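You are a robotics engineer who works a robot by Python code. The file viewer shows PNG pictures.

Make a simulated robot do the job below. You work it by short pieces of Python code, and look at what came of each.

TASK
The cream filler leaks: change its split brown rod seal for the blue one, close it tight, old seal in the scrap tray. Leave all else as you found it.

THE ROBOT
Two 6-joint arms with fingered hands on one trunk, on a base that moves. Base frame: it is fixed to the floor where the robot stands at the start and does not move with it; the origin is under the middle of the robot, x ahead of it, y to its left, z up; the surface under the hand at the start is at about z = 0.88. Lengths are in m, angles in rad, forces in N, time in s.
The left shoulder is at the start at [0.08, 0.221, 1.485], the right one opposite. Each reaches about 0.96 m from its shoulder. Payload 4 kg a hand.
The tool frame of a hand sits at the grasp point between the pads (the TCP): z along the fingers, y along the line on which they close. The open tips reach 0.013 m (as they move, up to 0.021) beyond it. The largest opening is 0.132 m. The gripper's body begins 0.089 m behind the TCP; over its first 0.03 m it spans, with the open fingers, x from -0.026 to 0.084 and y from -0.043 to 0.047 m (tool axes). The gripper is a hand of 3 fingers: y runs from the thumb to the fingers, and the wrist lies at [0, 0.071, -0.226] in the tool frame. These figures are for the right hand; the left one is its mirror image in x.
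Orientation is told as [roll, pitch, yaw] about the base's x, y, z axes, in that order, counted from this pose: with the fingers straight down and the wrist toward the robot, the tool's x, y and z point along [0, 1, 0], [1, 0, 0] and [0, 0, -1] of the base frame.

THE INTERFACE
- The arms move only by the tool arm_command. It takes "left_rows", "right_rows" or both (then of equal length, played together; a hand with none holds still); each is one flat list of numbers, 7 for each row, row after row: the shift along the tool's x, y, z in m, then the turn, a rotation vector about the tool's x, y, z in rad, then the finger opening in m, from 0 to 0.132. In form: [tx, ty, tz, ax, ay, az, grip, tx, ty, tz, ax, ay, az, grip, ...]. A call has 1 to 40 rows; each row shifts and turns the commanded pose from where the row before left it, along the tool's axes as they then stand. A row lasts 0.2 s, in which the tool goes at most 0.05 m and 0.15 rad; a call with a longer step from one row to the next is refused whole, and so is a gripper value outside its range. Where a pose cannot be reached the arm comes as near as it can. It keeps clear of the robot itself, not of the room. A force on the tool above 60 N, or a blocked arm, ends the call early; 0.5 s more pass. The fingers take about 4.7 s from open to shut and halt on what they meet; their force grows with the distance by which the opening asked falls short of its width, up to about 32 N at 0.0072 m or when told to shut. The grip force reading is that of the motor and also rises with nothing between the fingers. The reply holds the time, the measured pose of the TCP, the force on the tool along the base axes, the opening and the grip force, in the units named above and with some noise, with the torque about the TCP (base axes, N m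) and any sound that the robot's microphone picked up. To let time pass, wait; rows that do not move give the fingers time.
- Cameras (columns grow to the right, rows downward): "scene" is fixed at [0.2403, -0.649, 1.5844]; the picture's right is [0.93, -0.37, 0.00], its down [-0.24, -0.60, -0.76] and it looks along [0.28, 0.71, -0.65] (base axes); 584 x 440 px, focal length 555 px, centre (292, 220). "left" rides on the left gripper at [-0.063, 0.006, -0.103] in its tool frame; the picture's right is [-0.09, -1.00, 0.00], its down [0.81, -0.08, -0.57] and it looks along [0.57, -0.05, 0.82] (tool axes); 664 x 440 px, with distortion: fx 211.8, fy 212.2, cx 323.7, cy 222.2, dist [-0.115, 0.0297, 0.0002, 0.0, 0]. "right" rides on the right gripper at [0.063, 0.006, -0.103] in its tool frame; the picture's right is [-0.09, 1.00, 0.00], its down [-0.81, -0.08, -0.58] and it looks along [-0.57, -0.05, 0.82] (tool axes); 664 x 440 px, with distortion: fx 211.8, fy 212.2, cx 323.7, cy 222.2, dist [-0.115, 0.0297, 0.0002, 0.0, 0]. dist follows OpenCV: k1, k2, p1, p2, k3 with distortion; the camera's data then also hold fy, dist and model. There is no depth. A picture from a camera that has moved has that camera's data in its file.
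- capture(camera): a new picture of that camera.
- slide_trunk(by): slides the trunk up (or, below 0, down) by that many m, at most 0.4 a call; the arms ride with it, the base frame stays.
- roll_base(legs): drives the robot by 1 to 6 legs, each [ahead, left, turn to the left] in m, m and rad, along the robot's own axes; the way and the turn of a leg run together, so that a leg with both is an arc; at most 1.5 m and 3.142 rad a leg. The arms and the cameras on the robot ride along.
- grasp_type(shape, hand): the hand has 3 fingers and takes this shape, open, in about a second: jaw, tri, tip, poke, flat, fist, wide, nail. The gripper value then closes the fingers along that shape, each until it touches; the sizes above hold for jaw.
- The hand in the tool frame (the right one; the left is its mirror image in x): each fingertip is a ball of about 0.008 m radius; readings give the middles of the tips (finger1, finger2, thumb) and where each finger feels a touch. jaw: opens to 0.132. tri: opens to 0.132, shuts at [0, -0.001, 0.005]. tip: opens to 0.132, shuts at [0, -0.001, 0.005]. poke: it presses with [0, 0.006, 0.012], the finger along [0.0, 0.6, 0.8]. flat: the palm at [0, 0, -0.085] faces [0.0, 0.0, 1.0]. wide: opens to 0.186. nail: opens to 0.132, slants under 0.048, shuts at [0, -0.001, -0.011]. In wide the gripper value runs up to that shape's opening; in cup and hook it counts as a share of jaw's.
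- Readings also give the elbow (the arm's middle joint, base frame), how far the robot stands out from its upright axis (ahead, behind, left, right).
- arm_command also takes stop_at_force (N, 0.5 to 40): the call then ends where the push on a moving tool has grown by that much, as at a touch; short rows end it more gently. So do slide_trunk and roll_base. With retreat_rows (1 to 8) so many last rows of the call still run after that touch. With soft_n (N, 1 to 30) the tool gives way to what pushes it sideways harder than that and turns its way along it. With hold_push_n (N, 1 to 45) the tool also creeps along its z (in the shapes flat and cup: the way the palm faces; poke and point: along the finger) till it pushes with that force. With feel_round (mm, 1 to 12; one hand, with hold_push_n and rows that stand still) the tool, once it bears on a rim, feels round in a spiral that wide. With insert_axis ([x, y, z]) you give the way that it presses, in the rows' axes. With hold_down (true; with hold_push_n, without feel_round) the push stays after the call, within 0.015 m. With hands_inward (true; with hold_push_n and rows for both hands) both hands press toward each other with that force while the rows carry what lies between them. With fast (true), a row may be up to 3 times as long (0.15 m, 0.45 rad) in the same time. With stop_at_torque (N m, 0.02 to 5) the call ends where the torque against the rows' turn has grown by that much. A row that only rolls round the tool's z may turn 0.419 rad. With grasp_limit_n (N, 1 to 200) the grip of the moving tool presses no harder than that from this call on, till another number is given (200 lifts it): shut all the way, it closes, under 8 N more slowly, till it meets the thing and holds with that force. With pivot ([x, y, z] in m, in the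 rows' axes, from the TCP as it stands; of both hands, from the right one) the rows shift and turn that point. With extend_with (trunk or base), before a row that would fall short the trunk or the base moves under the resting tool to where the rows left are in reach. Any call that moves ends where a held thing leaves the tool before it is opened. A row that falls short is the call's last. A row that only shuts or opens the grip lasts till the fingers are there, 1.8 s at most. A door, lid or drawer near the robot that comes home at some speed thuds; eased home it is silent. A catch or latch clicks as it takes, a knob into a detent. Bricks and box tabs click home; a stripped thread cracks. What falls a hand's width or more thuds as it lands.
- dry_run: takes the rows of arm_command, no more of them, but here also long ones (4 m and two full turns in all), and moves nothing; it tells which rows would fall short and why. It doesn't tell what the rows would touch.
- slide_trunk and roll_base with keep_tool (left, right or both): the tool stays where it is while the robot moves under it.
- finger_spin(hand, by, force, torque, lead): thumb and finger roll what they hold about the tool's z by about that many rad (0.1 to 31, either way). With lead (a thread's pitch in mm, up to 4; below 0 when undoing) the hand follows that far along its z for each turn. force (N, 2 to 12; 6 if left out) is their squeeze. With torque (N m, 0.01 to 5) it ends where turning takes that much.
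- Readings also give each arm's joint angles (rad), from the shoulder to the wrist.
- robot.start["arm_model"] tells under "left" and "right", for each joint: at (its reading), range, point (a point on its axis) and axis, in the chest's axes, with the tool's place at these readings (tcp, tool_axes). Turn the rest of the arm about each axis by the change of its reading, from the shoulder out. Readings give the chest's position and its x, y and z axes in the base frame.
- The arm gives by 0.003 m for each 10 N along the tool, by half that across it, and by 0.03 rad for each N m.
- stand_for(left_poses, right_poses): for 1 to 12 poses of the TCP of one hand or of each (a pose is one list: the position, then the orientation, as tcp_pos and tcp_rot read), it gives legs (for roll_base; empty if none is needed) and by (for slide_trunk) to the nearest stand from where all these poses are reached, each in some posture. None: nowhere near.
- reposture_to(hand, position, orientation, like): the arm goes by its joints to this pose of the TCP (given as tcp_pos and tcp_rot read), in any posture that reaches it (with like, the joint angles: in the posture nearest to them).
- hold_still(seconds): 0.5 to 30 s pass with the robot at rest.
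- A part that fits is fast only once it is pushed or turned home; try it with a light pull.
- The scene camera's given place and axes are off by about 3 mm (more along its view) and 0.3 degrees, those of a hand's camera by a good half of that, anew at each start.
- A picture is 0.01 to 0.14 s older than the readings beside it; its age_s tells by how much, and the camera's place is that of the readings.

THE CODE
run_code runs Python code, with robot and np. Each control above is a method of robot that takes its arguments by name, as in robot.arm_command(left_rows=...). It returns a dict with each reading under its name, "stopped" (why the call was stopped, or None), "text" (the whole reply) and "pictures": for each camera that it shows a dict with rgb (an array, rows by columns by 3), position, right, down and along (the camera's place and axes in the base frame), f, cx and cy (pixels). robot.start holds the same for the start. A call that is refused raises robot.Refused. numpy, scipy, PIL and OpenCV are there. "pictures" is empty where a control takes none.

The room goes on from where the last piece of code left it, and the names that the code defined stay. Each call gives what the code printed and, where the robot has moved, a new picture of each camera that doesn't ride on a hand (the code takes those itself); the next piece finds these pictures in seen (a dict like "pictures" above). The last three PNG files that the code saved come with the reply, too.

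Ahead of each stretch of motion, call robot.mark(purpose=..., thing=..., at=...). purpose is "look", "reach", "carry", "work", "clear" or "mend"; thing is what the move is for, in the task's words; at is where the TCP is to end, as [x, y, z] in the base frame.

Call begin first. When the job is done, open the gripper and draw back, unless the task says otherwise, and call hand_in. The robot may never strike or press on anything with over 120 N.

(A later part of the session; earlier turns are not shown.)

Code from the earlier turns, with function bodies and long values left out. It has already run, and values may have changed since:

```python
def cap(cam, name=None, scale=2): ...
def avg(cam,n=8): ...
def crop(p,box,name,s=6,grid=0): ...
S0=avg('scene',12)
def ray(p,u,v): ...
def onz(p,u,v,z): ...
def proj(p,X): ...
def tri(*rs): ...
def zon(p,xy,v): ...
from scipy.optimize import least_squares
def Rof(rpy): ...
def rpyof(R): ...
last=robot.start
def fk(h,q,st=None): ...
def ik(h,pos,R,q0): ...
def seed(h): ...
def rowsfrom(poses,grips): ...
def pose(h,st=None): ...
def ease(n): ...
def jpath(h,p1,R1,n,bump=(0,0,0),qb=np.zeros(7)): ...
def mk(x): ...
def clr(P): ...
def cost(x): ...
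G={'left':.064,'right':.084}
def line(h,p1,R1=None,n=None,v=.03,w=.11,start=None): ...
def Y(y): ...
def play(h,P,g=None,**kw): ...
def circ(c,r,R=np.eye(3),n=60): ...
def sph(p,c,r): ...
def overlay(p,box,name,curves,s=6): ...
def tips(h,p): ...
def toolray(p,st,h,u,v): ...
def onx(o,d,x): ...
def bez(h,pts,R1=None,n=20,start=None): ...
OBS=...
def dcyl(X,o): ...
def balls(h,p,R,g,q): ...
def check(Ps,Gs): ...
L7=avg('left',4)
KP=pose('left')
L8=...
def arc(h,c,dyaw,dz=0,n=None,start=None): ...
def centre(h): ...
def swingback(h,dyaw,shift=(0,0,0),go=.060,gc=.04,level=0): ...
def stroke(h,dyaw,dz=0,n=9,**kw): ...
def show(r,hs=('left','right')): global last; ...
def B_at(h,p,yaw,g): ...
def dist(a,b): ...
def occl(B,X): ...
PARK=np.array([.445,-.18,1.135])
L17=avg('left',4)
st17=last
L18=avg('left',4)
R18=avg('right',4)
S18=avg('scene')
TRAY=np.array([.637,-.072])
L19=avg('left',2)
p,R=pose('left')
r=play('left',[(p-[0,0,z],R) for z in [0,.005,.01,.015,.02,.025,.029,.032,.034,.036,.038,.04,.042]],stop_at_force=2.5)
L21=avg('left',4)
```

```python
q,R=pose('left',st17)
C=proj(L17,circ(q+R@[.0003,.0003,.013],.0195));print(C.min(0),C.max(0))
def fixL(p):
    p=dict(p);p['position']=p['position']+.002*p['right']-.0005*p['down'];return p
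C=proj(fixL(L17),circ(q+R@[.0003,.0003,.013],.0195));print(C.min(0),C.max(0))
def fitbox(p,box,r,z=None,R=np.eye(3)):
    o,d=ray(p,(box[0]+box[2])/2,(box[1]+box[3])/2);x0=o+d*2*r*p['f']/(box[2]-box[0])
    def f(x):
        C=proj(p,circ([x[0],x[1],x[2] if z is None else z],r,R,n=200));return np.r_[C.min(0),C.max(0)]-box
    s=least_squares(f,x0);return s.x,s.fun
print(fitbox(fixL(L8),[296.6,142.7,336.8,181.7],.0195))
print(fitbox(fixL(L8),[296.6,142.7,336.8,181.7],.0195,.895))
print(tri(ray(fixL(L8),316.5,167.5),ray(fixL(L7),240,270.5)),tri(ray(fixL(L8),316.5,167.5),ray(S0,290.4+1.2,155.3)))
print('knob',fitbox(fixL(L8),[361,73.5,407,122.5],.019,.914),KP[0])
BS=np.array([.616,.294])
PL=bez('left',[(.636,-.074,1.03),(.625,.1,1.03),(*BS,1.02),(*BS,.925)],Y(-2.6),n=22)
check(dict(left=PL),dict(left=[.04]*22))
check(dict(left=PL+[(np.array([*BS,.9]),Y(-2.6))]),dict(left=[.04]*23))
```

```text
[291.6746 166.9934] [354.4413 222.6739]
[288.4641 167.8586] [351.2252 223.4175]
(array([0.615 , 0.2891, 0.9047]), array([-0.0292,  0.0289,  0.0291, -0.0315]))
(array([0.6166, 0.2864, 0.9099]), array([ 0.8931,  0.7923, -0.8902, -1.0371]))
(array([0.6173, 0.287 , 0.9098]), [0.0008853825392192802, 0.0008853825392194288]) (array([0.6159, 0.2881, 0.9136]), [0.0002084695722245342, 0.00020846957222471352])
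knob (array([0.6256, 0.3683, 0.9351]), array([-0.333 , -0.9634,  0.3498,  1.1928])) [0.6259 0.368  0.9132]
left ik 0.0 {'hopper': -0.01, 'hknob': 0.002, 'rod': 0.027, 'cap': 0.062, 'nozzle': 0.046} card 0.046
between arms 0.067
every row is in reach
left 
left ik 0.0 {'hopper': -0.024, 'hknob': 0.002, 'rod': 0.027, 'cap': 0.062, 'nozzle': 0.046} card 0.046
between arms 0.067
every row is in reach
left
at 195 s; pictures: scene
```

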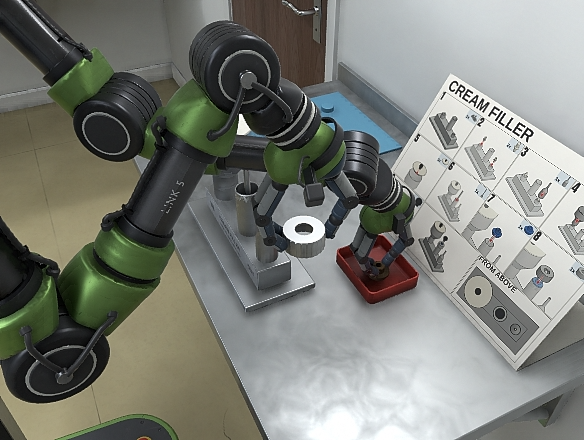

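```python
BS=np.array([.6166,.287])
keep=last
for dz in (0,.04,.06,.08):
    last=dict(keep);last['chest position']=list(np.array(keep['chest position'])+[0,0,dz])
    for n,p,y in [('seal',(*BS,.902),-2.7),('knob',(*KP[0][:2],.913),-2.5),('mid',(.62,.18,1.0),-2.85),('mid2',(.62,.24,.98),-2.75),('barrel',(.448,.063,1.04),-2.9)]:
        B,e,q=B_at('left',p,y,.04)
        print(dz,n,round(e,3),q.round(2),{k:round(float((dcyl(B,o)-B[:,3]).min()),3) for k,o in OBS.items() if k[0]=='h'})
    B,e,q=B_at('right',PARK,2.95,.046);print('  park kept',[round(float(occl(B,(.448,.063,z))),3) for z in (1.03,1.09,1.12)])
    B,e,q=B_at('right',PARK+[0,0,dz],2.95,.046);print('  park rides',[round(float(occl(B,(.448,.063,z))),3) for z in (1.03,1.09,1.12)])
    for y in (2.5,3.56): B,e,q=B_at('right',(.448,.063,1.03),y,.06);print('  cap',y,round(e,3),q.round(2),round(float((dcyl(B,OBS['hopper'])-B[:,3]).min()),3))
last=keep
```

```text
0 seal 0.0 [ 0.08  0.25  0.    1.41 -0.27 -1.02 -2.71] {'hopper': -0.023, 'hknob': 0.007}
0 knob 0.0 [ 0.21  0.33  0.    1.34 -0.31 -1.04 -2.64] {'hopper': 0.018, 'hknob': 0.052}
0 mid 0.0 [-0.13  0.29  0.    1.65 -0.27 -1.3  -2.74] {'hopper': 0.017, 'hknob': 0.003}
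0 mid2 0.0 [-0.01  0.28  0.    1.61 -0.27 -1.24 -2.73] {'hopper': 0.008, 'hknob': -0.003}
0 barrel 0.0 [-0.52  0.    0.    2.14 -0.46 -1.6  -2.52] {'hopper': 0.035, 'hknob': 0.022}
  park kept [0.006, 0.008, -0.001]
  park rides [0.006, 0.008, -0.001]
  cap 2.5 0.0 [-0.81  0.26  0.    1.79 -0.73 -1.86 -1.98] 0.006
  cap 3.56 0.0 [-0.7   0.12  0.    1.97 -0.18 -1.42 -2.9 ] 0.036
0.04 seal 0.0 [ 0.08  0.26  0.    1.28 -0.29 -0.9  -2.67] {'hopper': -0.008, 'hknob': 0.007}
0.04 knob 0.0 [ 0.21  0.34  0.    1.21 -0.34 -0.92 -2.59] {'hopper': 0.028, 'hknob': 0.054}
0.04 mid 0.0 [-0.13  0.27  0.    1.56 -0.28 -1.19 -2.71] {'hopper': 0.037, 'hknob': 0.018}
0.04 mid2 0.0 [-0.01  0.26  0.    1.51 -0.28 -1.14 -2.7 ] {'hopper': 0.029, 'hknob': 0.011}
0.04 barrel 0.0 [-0.52 -0.04  0.    2.07 -0.46 -1.49 -2.47] {'hopper': 0.035, 'hknob': 0.022}
  park kept [0.006, 0.016, 0.004]
  park rides [0.006, 0.007, 0.012]
  cap 2.5 0.0 [-0.81  0.22  0.    1.71 -0.71 -1.78 -1.9 ] 0.006
  cap 3.56 0.0 [-0.7   0.08  0.    1.89 -0.19 -1.31 -2.87] 0.036
0.06 seal 0.0 [ 0.08  0.27  0.    1.21 -0.31 -0.84 -2.65] {'hopper': -0.003, 'hknob': 0.009}
0.06 knob 0.0 [ 0.21  0.35  0.    1.13 -0.36 -0.86 -2.57] {'hopper': 0.035, 'hknob': 0.056}
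0.06 mid 0.0 [-0.13  0.26  0.    1.51 -0.29 -1.14 -2.69] {'hopper': 0.047, 'hknob': 0.026}
0.06 mid2 0.0 [-0.01  0.26  0.    1.46 -0.29 -1.08 -2.68] {'hopper': 0.039, 'hknob': 0.019}
0.06 barrel 0.0 [-0.52 -0.06  0.    2.02 -0.46 -1.44 -2.44] {'hopper': 0.035, 'hknob': 0.022}
  park kept [0.006, 0.017, 0.004]
  park rides [0.011, 0.003, 0.007]
  cap 2.5 0.0 [-0.81  0.21  0.    1.67 -0.7  -1.73 -1.86] 0.006
  cap 3.56 0.0 [-0.7   0.07  0.    1.85 -0.19 -1.25 -2.86] 0.036
0.08 seal 0.0 [ 0.08  0.29  0.    1.13 -0.33 -0.78 -2.62] {'hopper': 0.003, 'hknob': 0.012}
0.08 knob 0.0 [ 0.21  0.37  0.    1.05 -0.38 -0.8  -2.53] {'hopper': 0.042, 'hknob': 0.059}
0.08 mid 0.0 [-0.13  0.26  0.    1.46 -0.3  -1.08 -2.67] {'hopper': 0.058, 'hknob': 0.034}
0.08 mid2 0.0 [-0.01  0.26  0.    1.4  -0.3  -1.03 -2.66] {'hopper': 0.05, 'hknob': 0.026}
0.08 barrel 0.0 [-0.52 -0.07  0.    1.98 -0.47 -1.38 -2.41] {'hopper': 0.035, 'hknob': 0.022}
  park kept [0.006, 0.017, 0.004]
  park rides [0.016, 0.006, 0.003]
  cap 2.5 0.0 [-0.81  0.2   0.    1.62 -0.7  -1.69 -1.83] 0.006
  cap 3.56 0.0 [-0.7   0.06  0.    1.8  -0.19 -1.19 -2.85] 0.036
at 195 s; pictures: none, as the robot has not moved
```

```python
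S21=avg('scene',3)
cv=[]
for h in ('left','right'):
    B=balls(h,*pose(h),.04,last[h+'_joint angles'])[-11:]
    cv+=[sph(S21,b[:3],b[3]) for b in B]
overlay(S21,(0,0,440,420),'a.png',cv,3)
for dz in (0,.06,.09):
    last=dict(keep);last['chest position']=list(np.array(keep['chest position'])+[0,0,dz])
    for y in (-2.85,-2.4,-2.0,-1.6,-1.2,-.8):
        B,e,q=B_at('left',(*BS,.902),y,.04)
        print(dz,y,round(e,3),q.round(2),{k:round(float((dcyl(B,o)-B[:,3]).min()),3) for k,o in OBS.items() if k[0]=='h'},B[np.argmin(dcyl(B,OBS['hopper'])-B[:,3])])
last=keep
```

```text
0 -2.85 0.0 [ 0.1   0.25  0.    1.42 -0.15 -0.99 -2.91] {'hopper': -0.019, 'hknob': 0.014} [0.4108 0.2527 1.1136 0.05  ]
0 -2.4 0.0 [ 0.04  0.29  0.    1.37 -0.47 -1.13 -2.35] {'hopper': -0.025, 'hknob': -0.009} [0.4256 0.2335 1.1157 0.05  ]
0 -2.0 0.0 [ 0.01  0.35  0.    1.27 -0.64 -1.34 -1.95] {'hopper': -0.024, 'hknob': -0.022} [0.4014 0.2214 1.1173 0.05  ]
0 -1.6 0.0 [-0.01  0.44  0.    1.14 -0.7  -1.56 -1.6 ] {'hopper': -0.015, 'hknob': -0.025} [0.4285 0.2173 1.1257 0.05  ]
0 -1.2 0.0 [ 0.    0.53  0.    0.99 -0.66 -1.77 -1.25] {'hopper': -0.004, 'hknob': -0.017} [0.4564 0.2205 1.1367 0.05  ]
0 -0.8 0.0 [ 0.03  0.63  0.    0.82 -0.53 -1.92 -0.89] {'hopper': 0.009, 'hknob': -0.001} [0.4812 0.2309 1.1495 0.05  ]
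0.06 -2.85 0.0 [ 0.1   0.26  0.    1.22 -0.17 -0.81 -2.88] {'hopper': -0.0, 'hknob': 0.016} [0.4567 0.2573 1.1352 0.05  ]
0.06 -2.4 0.0 [ 0.04  0.31  0.    1.16 -0.53 -0.97 -2.25] {'hopper': -0.004, 'hknob': -0.004} [0.472  0.2354 1.1368 0.05  ]
0.06 -2.0 0.0 [ 0.01  0.38  0.    1.05 -0.68 -1.19 -1.82] {'hopper': 0.001, 'hknob': -0.012} [0.495  0.222  1.1401 0.05  ]
0.06 -1.6 0.0 [-0.01  0.48  0.    0.89 -0.71 -1.41 -1.46] {'hopper': 0.014, 'hknob': -0.002} [0.4777 0.217  1.1545 0.05  ]
0.06 -1.2 0.0 [ 0.    0.61  0.    0.68 -0.64 -1.58 -1.11] {'hopper': 0.029, 'hknob': 0.016} [0.5083 0.2206 1.1667 0.05  ]
0.06 -0.8 0.0 [ 0.03  0.85  0.    0.21 -0.49 -1.58 -0.7 ] {'hopper': 0.062, 'hknob': 0.067} [0.57   0.2417 1.012  0.024 ]
0.09 -2.85 0.0 [ 0.1   0.29  0.    1.1  -0.19 -0.71 -2.85] {'hopper': 0.008, 'hknob': 0.019} [0.4579 0.2574 1.1444 0.05  ]
0.09 -2.4 0.0 [ 0.04  0.33  0.    1.03 -0.57 -0.88 -2.18] {'hopper': 0.006, 'hknob': 0.003} [0.4735 0.2354 1.1463 0.05  ]
0.09 -2.0 0.0 [ 0.01  0.42  0.    0.91 -0.71 -1.1  -1.75] {'hopper': 0.011, 'hknob': -0.001} [0.497  0.2221 1.1502 0.05  ]
0.09 -1.6 0.0 [-0.01  0.53  0.    0.71 -0.73 -1.31 -1.38] {'hopper': 0.025, 'hknob': 0.015} [0.5263 0.2168 1.1571 0.05  ]
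0.09 -1.2 0.0 [ 0.    0.75  0.    0.32 -0.65 -1.4  -0.98] {'hopper': 0.057, 'hknob': 0.054} [0.5608 0.2208 1.1726 0.05  ]
0.09 -0.8 0.015 [ 0.03  0.81  0.    0.21 -0.49 -1.52 -0.68] {'hopper': 0.062, 'hknob': 0.075} [0.57   0.2417 1.012  0.024 ]
at 195 s; pictures: a.png
```

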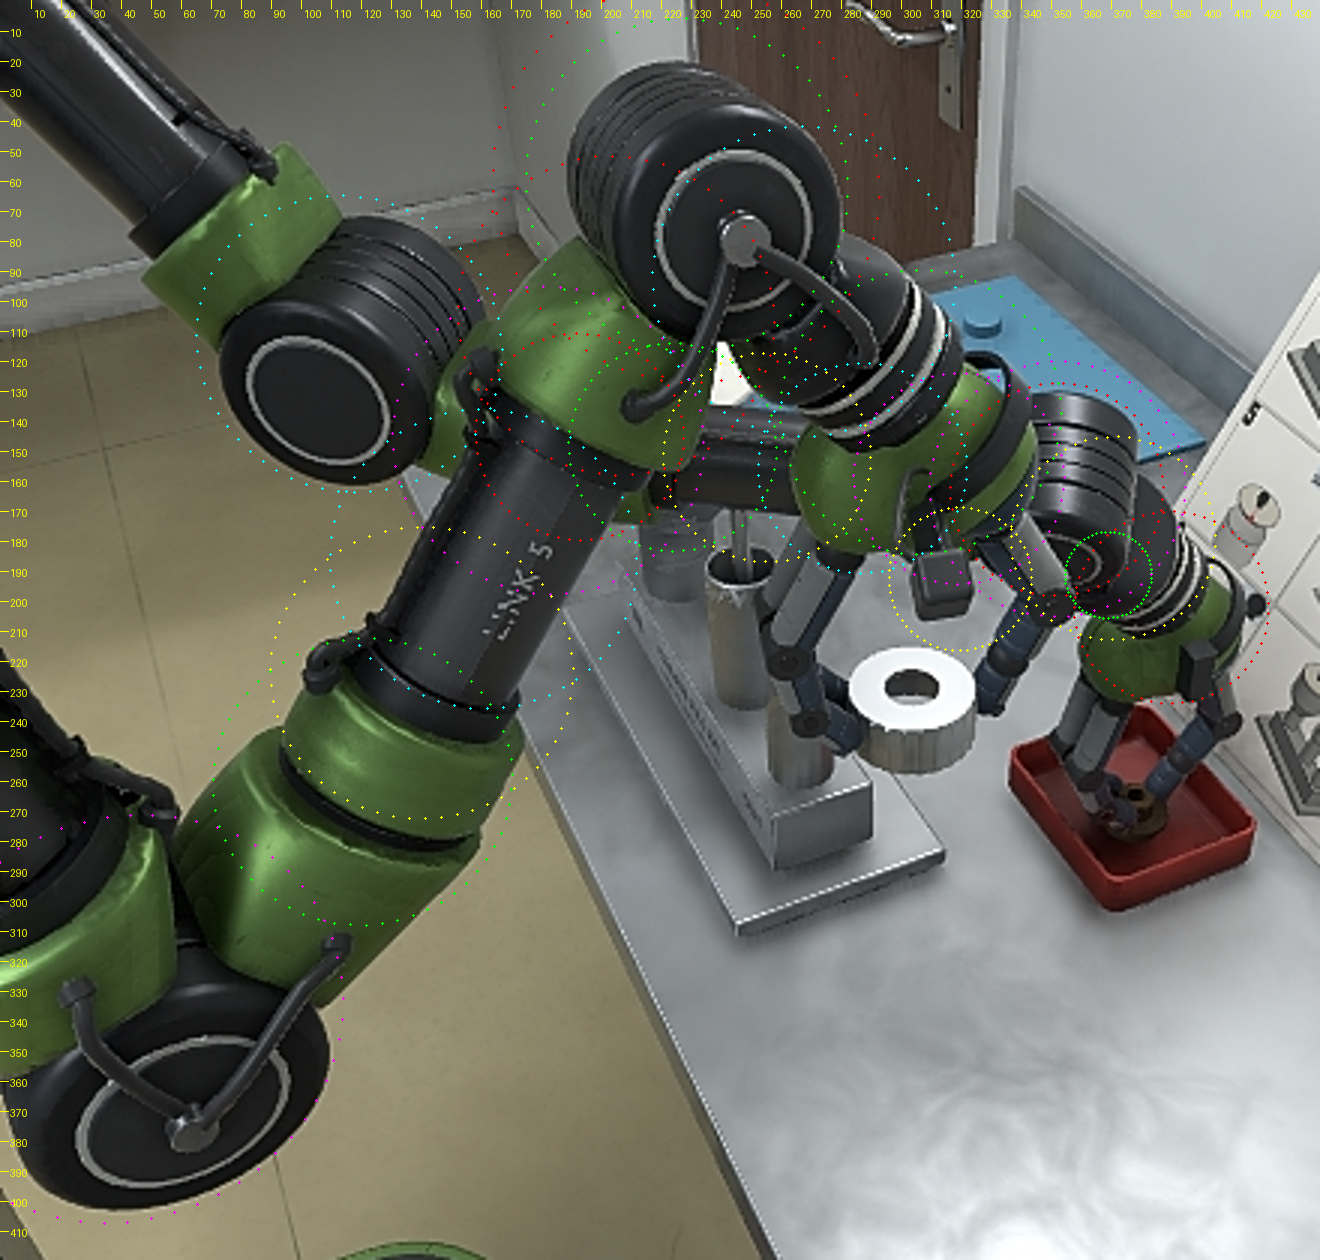

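```python
p,R=pose('left')
robot.mark(purpose='clear',thing='old seal in the scrap tray',at=[p[0],p[1],p[2]+.07])
play('left',[(p,R)]*4,[.024,.03,.034])
show(robot.slide_trunk(by=.07))
PL=bez('left',[(.625,.05,1.04),(.62,.27,1.06),(*BS,1.0),(*BS,.922)],Y(-1.15),n=20)
gl=np.linspace(.036,.052,20)
check(dict(left=PL),dict(left=gl))
L22=avg('left',2);crop(L22,(130,40,530,340),'b.png',2,20)
```

```text
t 197.1 stopped None
left tcp_pos=[0.6355, -0.0738, 0.9092] tcp_rot=[-0.003, -0.003, 3.135] contact_force=[-0.7, 0.6, -0.1] mean force=[-0.06, 0.01, 0.44] wrist_torque=[0.02, 0.0, -0.02] finger_gap=0.034 grip_force=0.1
t 198.4 stopped None
left tcp_pos=[0.6346, -0.074, 0.978] tcp_rot=[-0.003, -0.003, 3.135] contact_force=[1.0, -0.3, -0.7] wrist_torque=[0.0, -0.02, -0.01] finger_gap=0.0339 grip_force=0.1
right tcp_pos=[0.445, -0.1819, 1.2021] tcp_rot=[-0.005, 0.003, 2.954] contact_force=[0.1, -0.9, -1.5] wrist_torque=[-0.01, 0.04, -0.03] finger_gap=0.0454 grip_force=24.1 touch=[[0.0098, 0.0244, 0.0054], [-0.0098, 0.0237, 0.0052], [0.0008, -0.0256, 0.0033]]
left ik 0.0 {'hopper': 0.043, 'hknob': 0.027, 'rod': 0.082, 'cap': 0.099, 'nozzle': 0.112} card 0.083
between arms 0.07
every row is in reach
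left
at 198 s; pictures: scene, b.png
```

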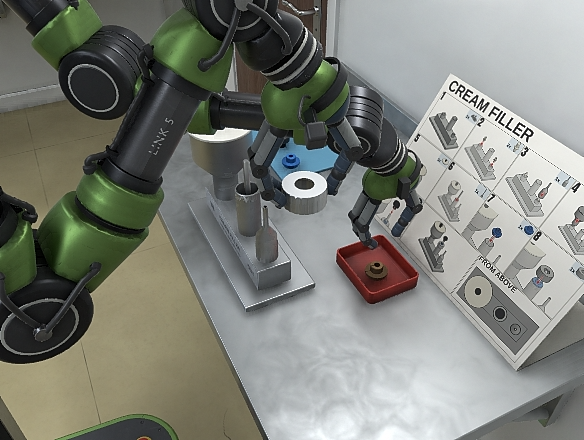

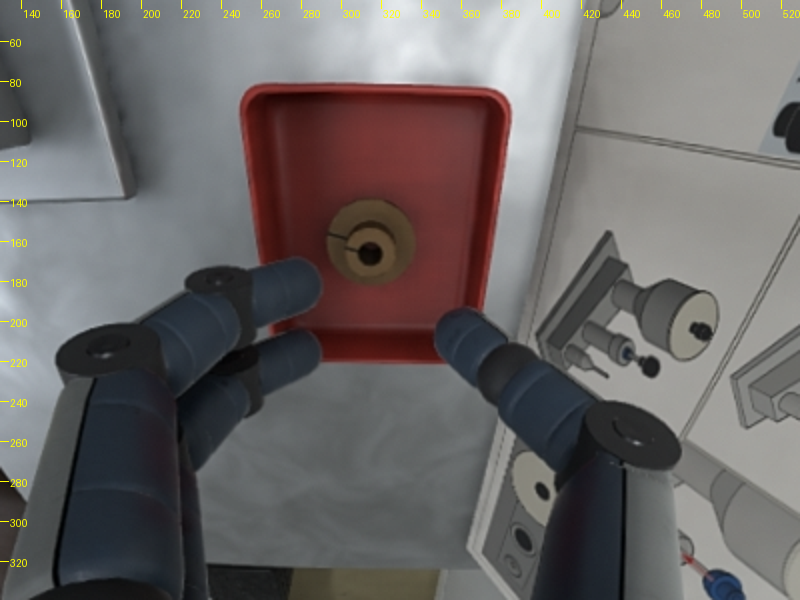

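```python
robot.mark(purpose='reach',thing='blue rod seal',at=[*BS,.902])
play('left',PL,gl)
L23=avg('left',4);st23=last
overlay(fixL(L23),(230,120,410,280),'a.png',tips('left',L23)+[circ([*BS,.898],.0195),circ([*BS,.911],.011)])
S23=avg('scene');crop(S23,(250,110,340,190),'b.png',10,10)
```

```text
t 202.9 stopped None
left tcp_pos=[0.6196, 0.2871, 0.9217] tcp_rot=[0.0, 0.001, -1.15] contact_force=[0.4, 0.4, -1.1] wrist_torque=[0.0, 0.0, -0.02] finger_gap=0.0517 grip_force=0.0
at 203 s; pictures: scene, a.png, b.png
```

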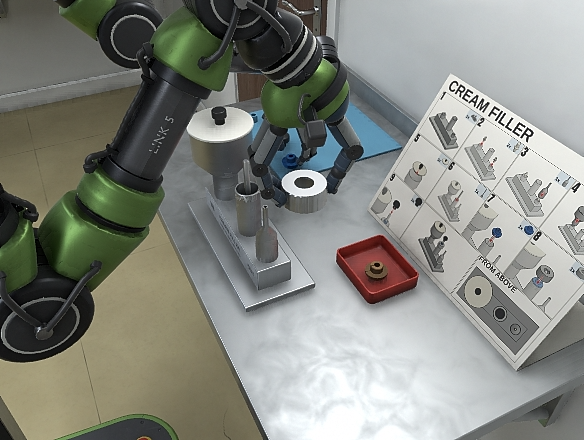

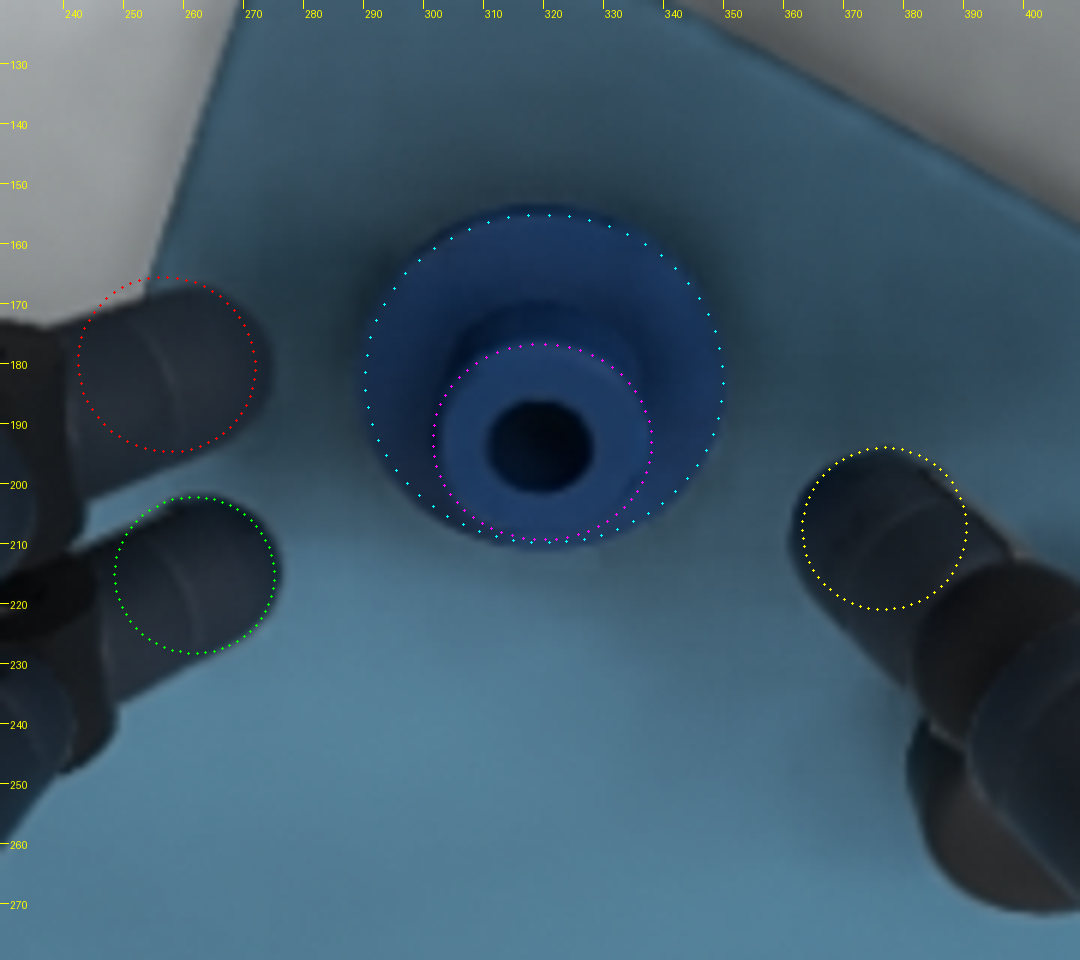

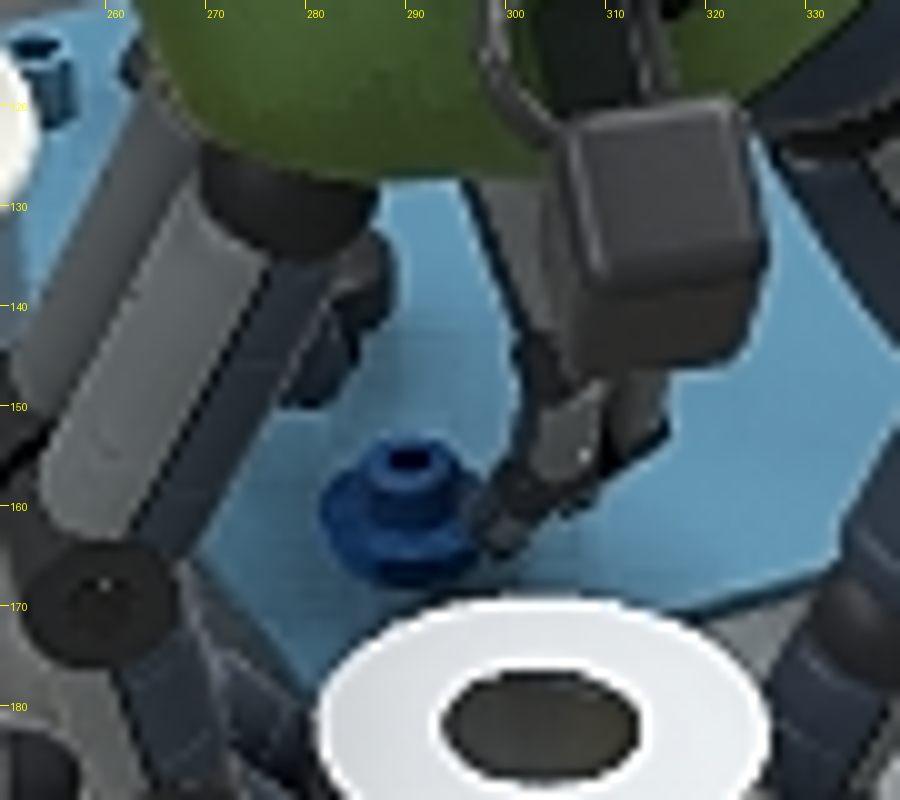

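```python
p,R=pose('left');d=np.array([*BS,p[2]])-p
r=play('left',[(p+d*min(z/.008,1)-[0,0,z],R) for z in [0,.004,.008,.012,.015,.017,.0185,.02,.021]],[.052,.05,.048]+[.046]*5,stop_at_force=2)
L24=avg('left',4);st24=last
overlay(fixL(L24),(230,120,410,280),'a.png',tips('left',L24)+[circ([*BS,.898],.0195),circ([*BS,.911],.011)])
```

```text
t 205.1 stopped stopped in row 8 (left hand): the force on the tool changed by as much as was asked; the commanded pose now lies on the row's line, as far along as the tool got
left tcp_pos=[0.6167, 0.2874, 0.903] tcp_rot=[0.0, 0.001, -1.15] contact_force=[0.0, 0.8, 1.1] wrist_torque=[0.0, 0.0, -0.04] finger_gap=0.0466 grip_force=0.1 touch=[None, None, [-0.0011, -0.0348, 0.0151]]
at 205 s; pictures: scene, a.png
```

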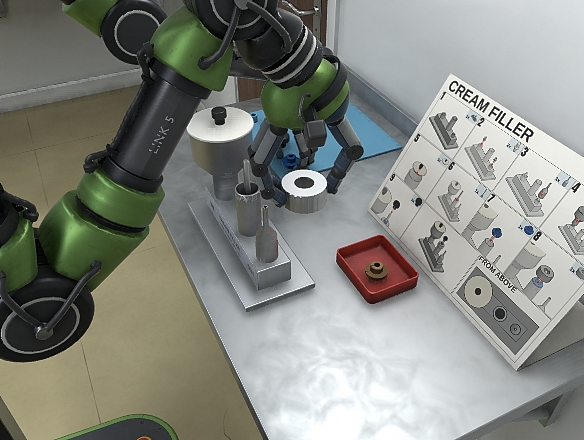

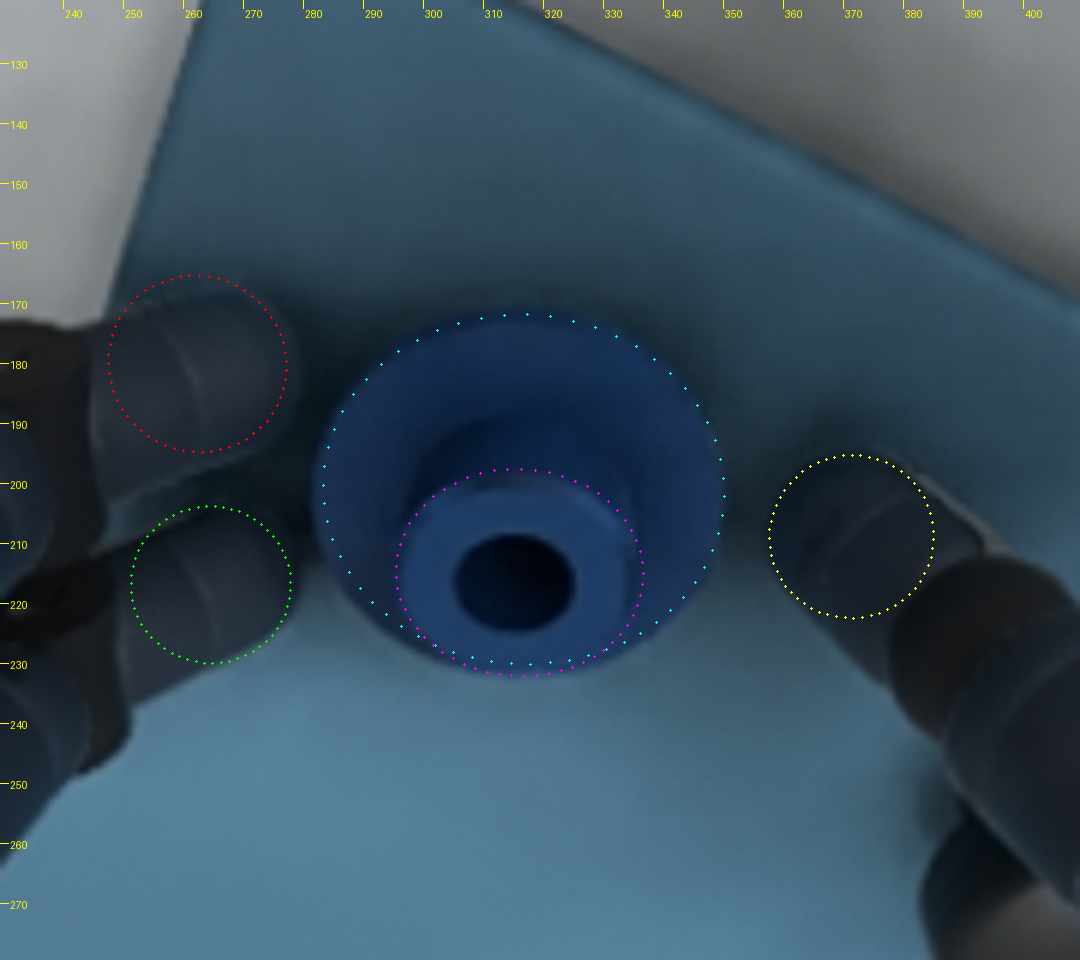

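```python
p,R=pose('left')
r=play('left',[(p,R)]+[(p+[0,0,.0005],R)]*7,[.045,.041,.037,.033,.028,.025,.025],grasp_limit_n=10)
print(r['left_fingertips'],centre('left') if None not in r['left_touch'] else '')
L25=avg('left',4);st25=last
overlay(fixL(L25),(230,120,410,280),'a.png',tips('left',L25))
```

```text
t 206.9 stopped None
left tcp_pos=[0.6173, 0.2888, 0.9033] tcp_rot=[0.0, -0.001, -1.15] contact_force=[-0.4, -0.2, 0.1] mean force=[-0.1, -0.3, 0.4] wrist_torque=[0.01, -0.02, 0.01] finger_gap=0.0347 grip_force=6.4 touch=[[-0.0078, 0.0207, 0.0047], [0.0092, 0.0193, 0.0046], [-0.0012, -0.0165, 0.0023]]
[[-0.0118, 0.0261, 0.0046], [0.0119, 0.0255, 0.0049], [0.0005, -0.024, 0.0026]] (array([-0.0007,  0.0028,  0.0039]), array([0.6178, 0.286 , 0.8994]), np.float64(0.0193))
at 207 s; pictures: scene, a.png
```

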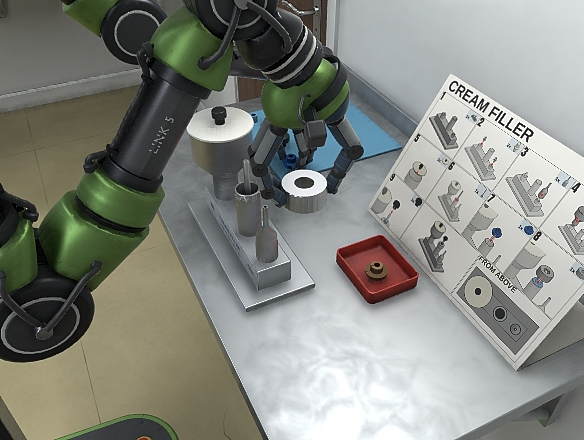

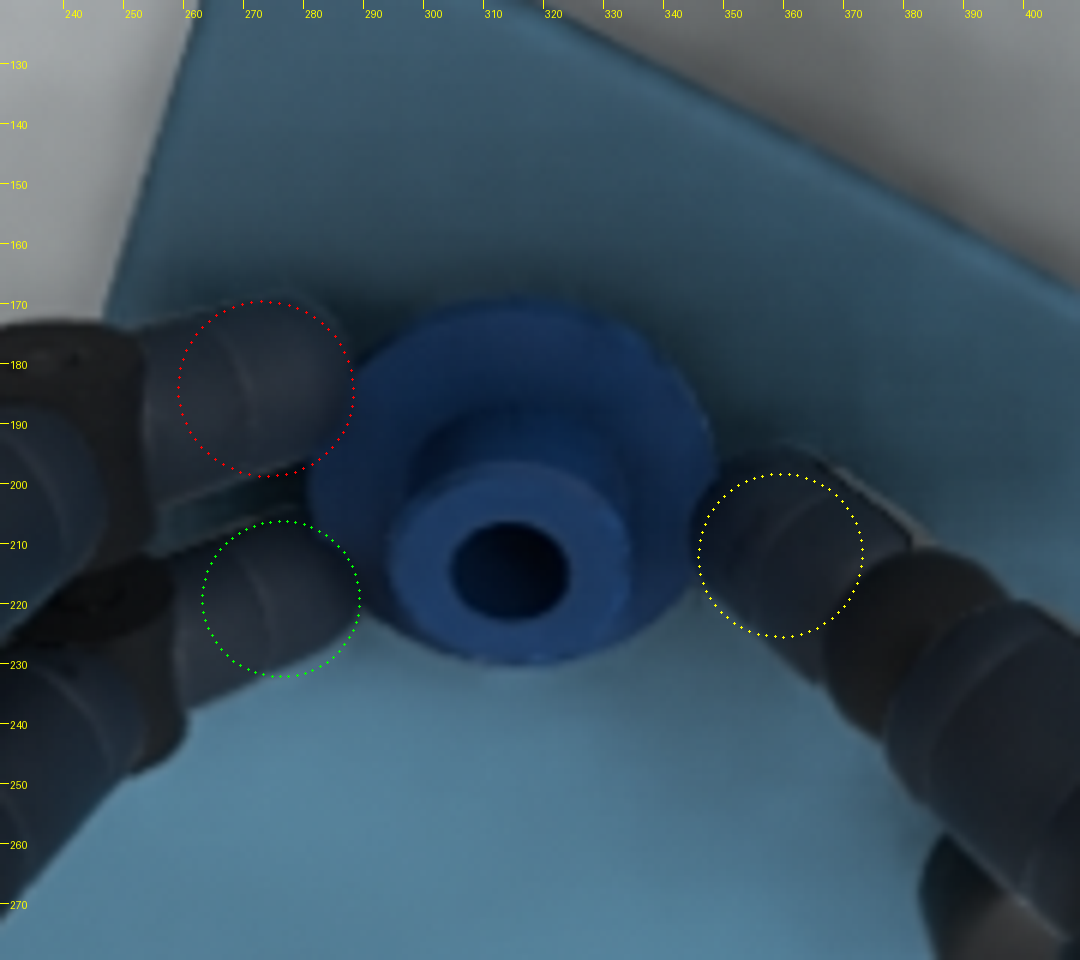

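```python
AX=np.array([.4483,.0628])
robot.mark(purpose='carry',thing='blue rod seal, onto the rod',at=[*AX,1.04])
p,R=pose('left')
r=play('left',[(p+[0,0,z],R) for z in [0,.003,.009,.018,.026]])
L26=avg('left',3);crop(L26,(230,120,410,280),'a.png',5,10)
PL=bez('left',[(*BS,1.06),(.6,.1,1.15),(.47,.063,1.2),(.45,.0635,1.17)],Y(-2.9),n=22)
check(dict(left=PL),dict(left=[.035]*22))
```

```text
t 208.3 stopped None
left tcp_pos=[0.6143, 0.2894, 0.9297] tcp_rot=[0.0, -0.001, -1.15] contact_force=[0.3, -0.7, 0.1] wrist_torque=[0.02, 0.0, 0.0] finger_gap=0.0347 grip_force=6.5 touch=[[-0.0087, 0.0198, 0.0048], [0.0088, 0.0193, 0.0048], [0.0, -0.0173, 0.003]]
left ik 0.0 {'hopper': 0.047, 'hknob': 0.03, 'rod': 0.072, 'cap': 0.112, 'nozzle': 0.124} card 0.24
between arms 0.096
every row is in reach
left
at 208 s; pictures: scene, a.png
```

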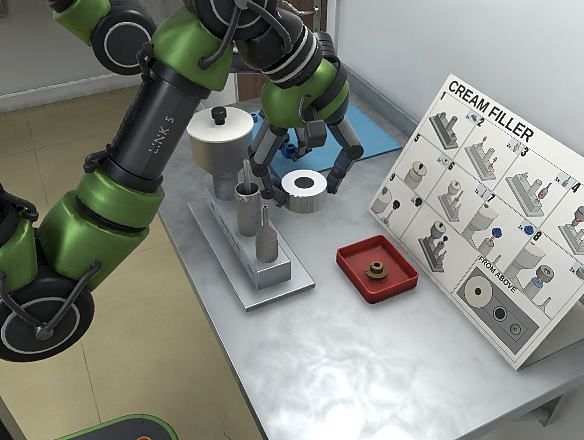

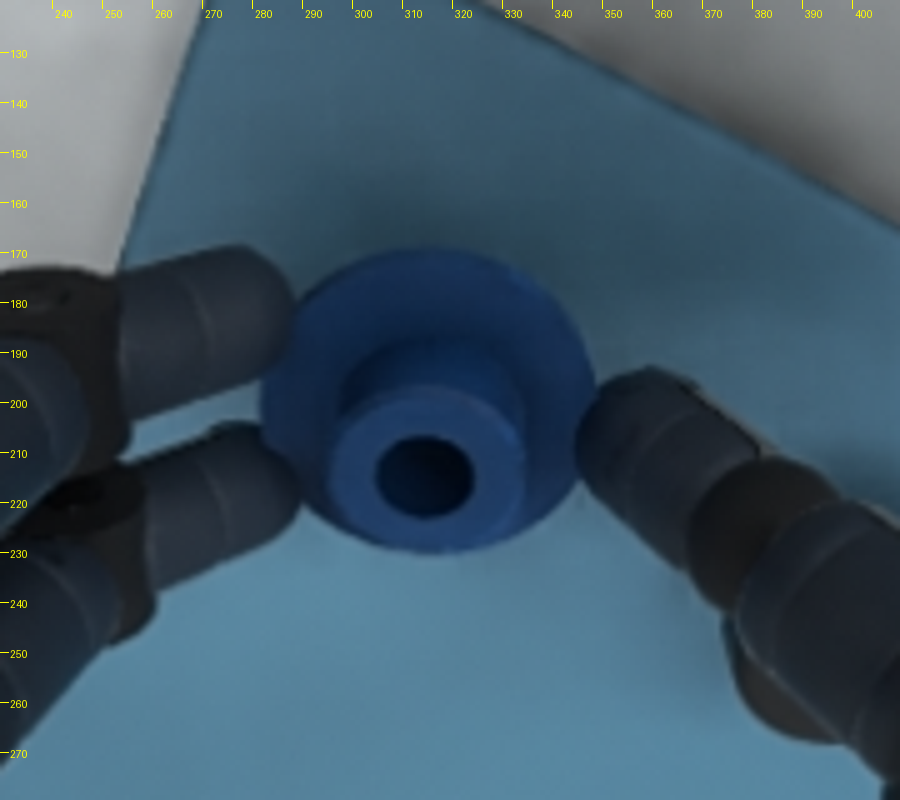

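```python
play('left',PL)
L27=avg('left',4);st27=last
q,R=pose('left');SO=np.array([0,.0015,0])
overlay(fixL(L27),(260,110,380,240),'a.png',[circ([*AX,1.0855],.004),circ([*AX,1.032],.0205),circ(q+R@(SO+[0,0,.003]),.0195),circ(q+R@(SO+[0,0,-.009]),.0055)],9)
S27=avg('scene');crop(S27,(215,100,285,205),'b.png',10,10)
R27=avg('right',4);crop(R27,(310,240,410,350),'c.png',10,10)
```

```text
t 213.0 stopped None
left tcp_pos=[0.4497, 0.0621, 1.1688] tcp_rot=[-0.001, 0.008, -2.903] contact_force=[1.4, -0.4, -0.3] wrist_torque=[0.02, -0.03, 0.0] finger_gap=0.0338 grip_force=6.9 touch=[[-0.0078, 0.0209, 0.0056], [0.0097, 0.0194, 0.0049], [-0.0001, -0.0176, 0.0044]]
at 213 s; pictures: scene, a.png, b.png, c.png
```

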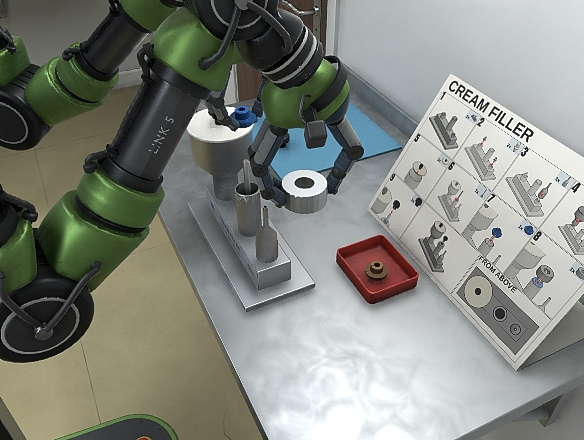

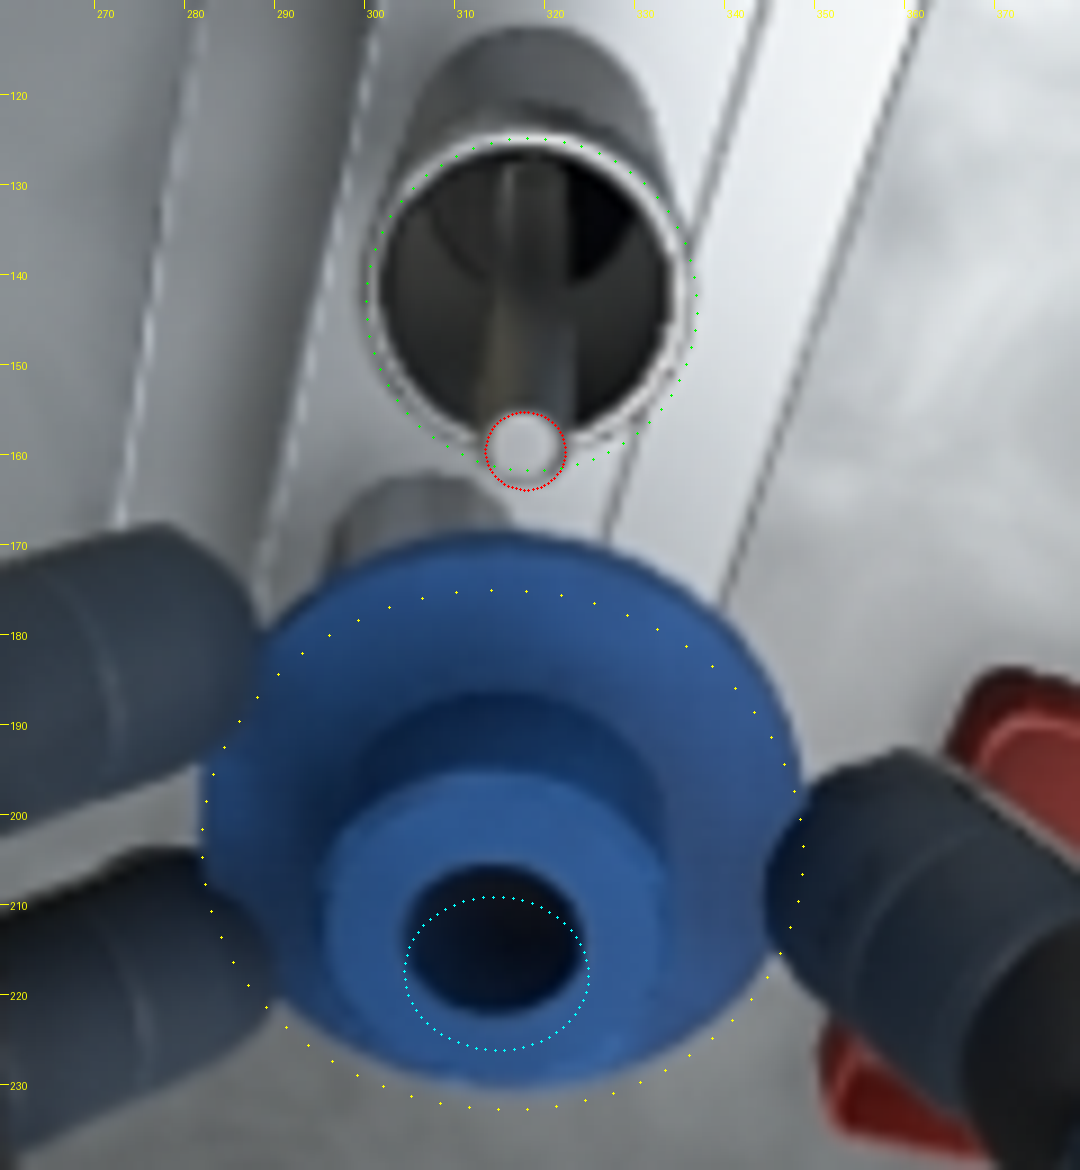

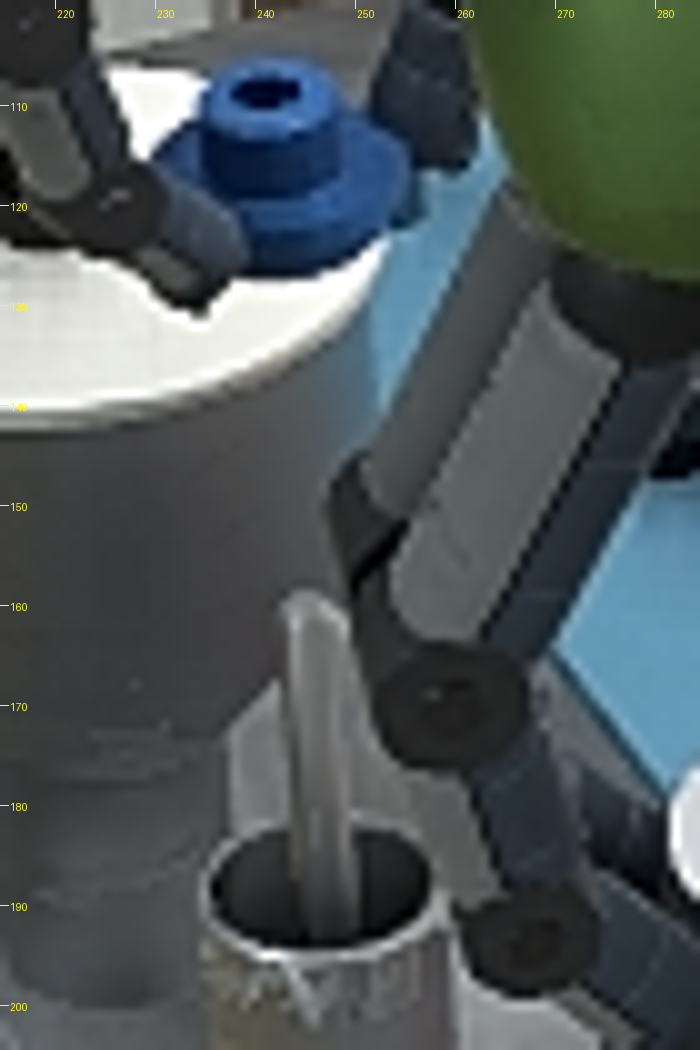

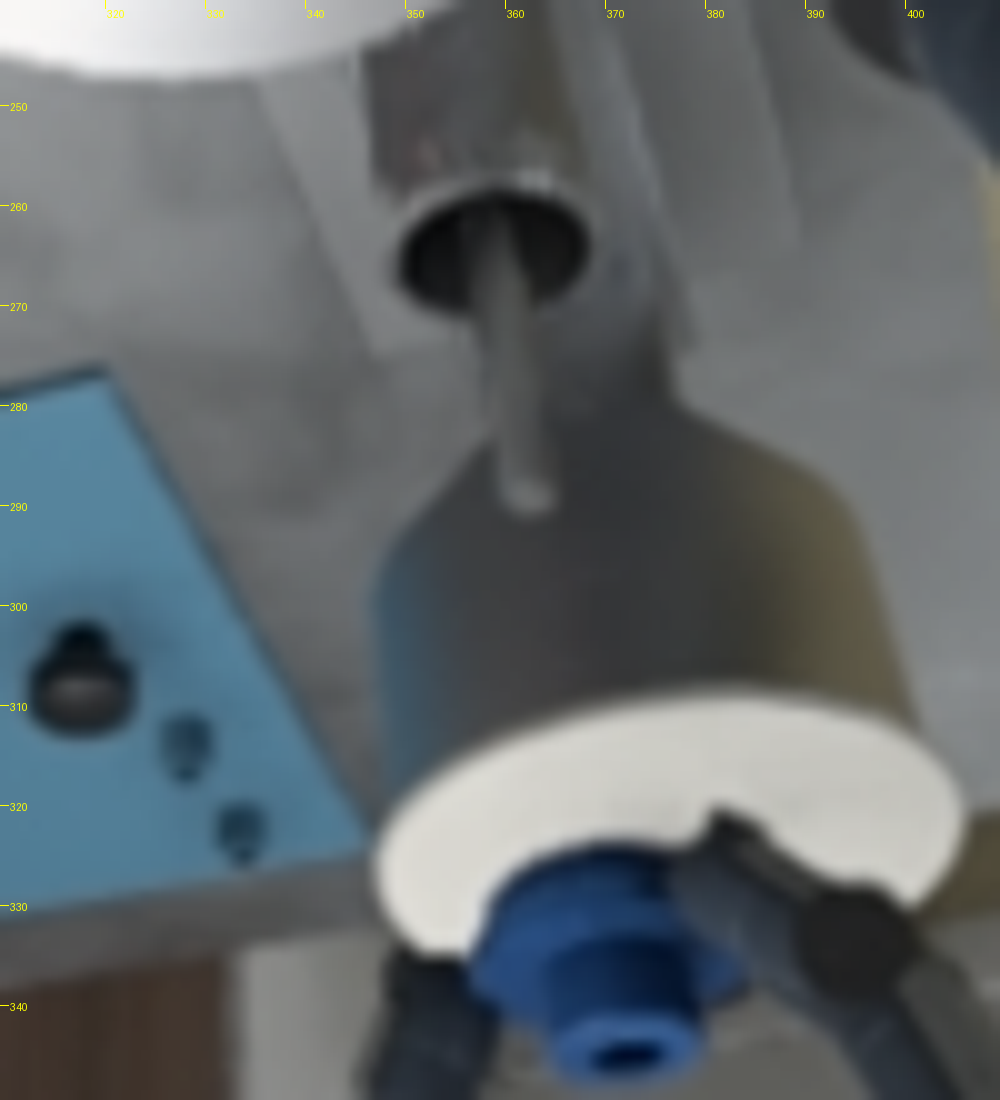

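```python
play('left',line('left',(.4502,.062,1.106),Y(-2.9),n=7))
L28=avg('left',4);st28=last
q,R=pose('left')
overlay(fixL(L28),(260,110,380,240),'a.png',[circ([*AX,1.0855],.004),circ([*AX,1.032],.0205),circ([*AX,.933],.02),circ([*AX,q[2]-.004],.0195),circ([*AX,q[2]+.008],.0055)],9)
S28=avg('scene');A2=AX+[-.002,.0008]
overlay(S28,(220,130,275,205),'b.png',[circ([*A2,1.0855],.004),circ([*A2,1.03],.0205),circ([*A2,q[2]-.004],.0195),circ([*A2,q[2]+.008],.0055)],14)
R28=avg('right',4)
overlay(R28,(335,250,395,320),'c.png',[circ([*AX,1.0855],.004),circ([*AX,1.03],.0205),circ([*AX,q[2]-.004],.0195),circ([*AX,q[2]+.008],.0055)],14)
```

```text
t 214.8 stopped None
left tcp_pos=[0.4507, 0.0618, 1.1077] tcp_rot=[0.004, -0.002, -2.902] contact_force=[0.6, -0.2, 0.0] wrist_torque=[-0.02, 0.02, -0.02] finger_gap=0.0338 grip_force=7.2 touch=[[-0.0081, 0.0196, 0.0055], [0.0089, 0.0183, 0.0042], [0.0005, -0.0171, 0.0038]]
at 215 s; pictures: scene, a.png, b.png, c.png
```

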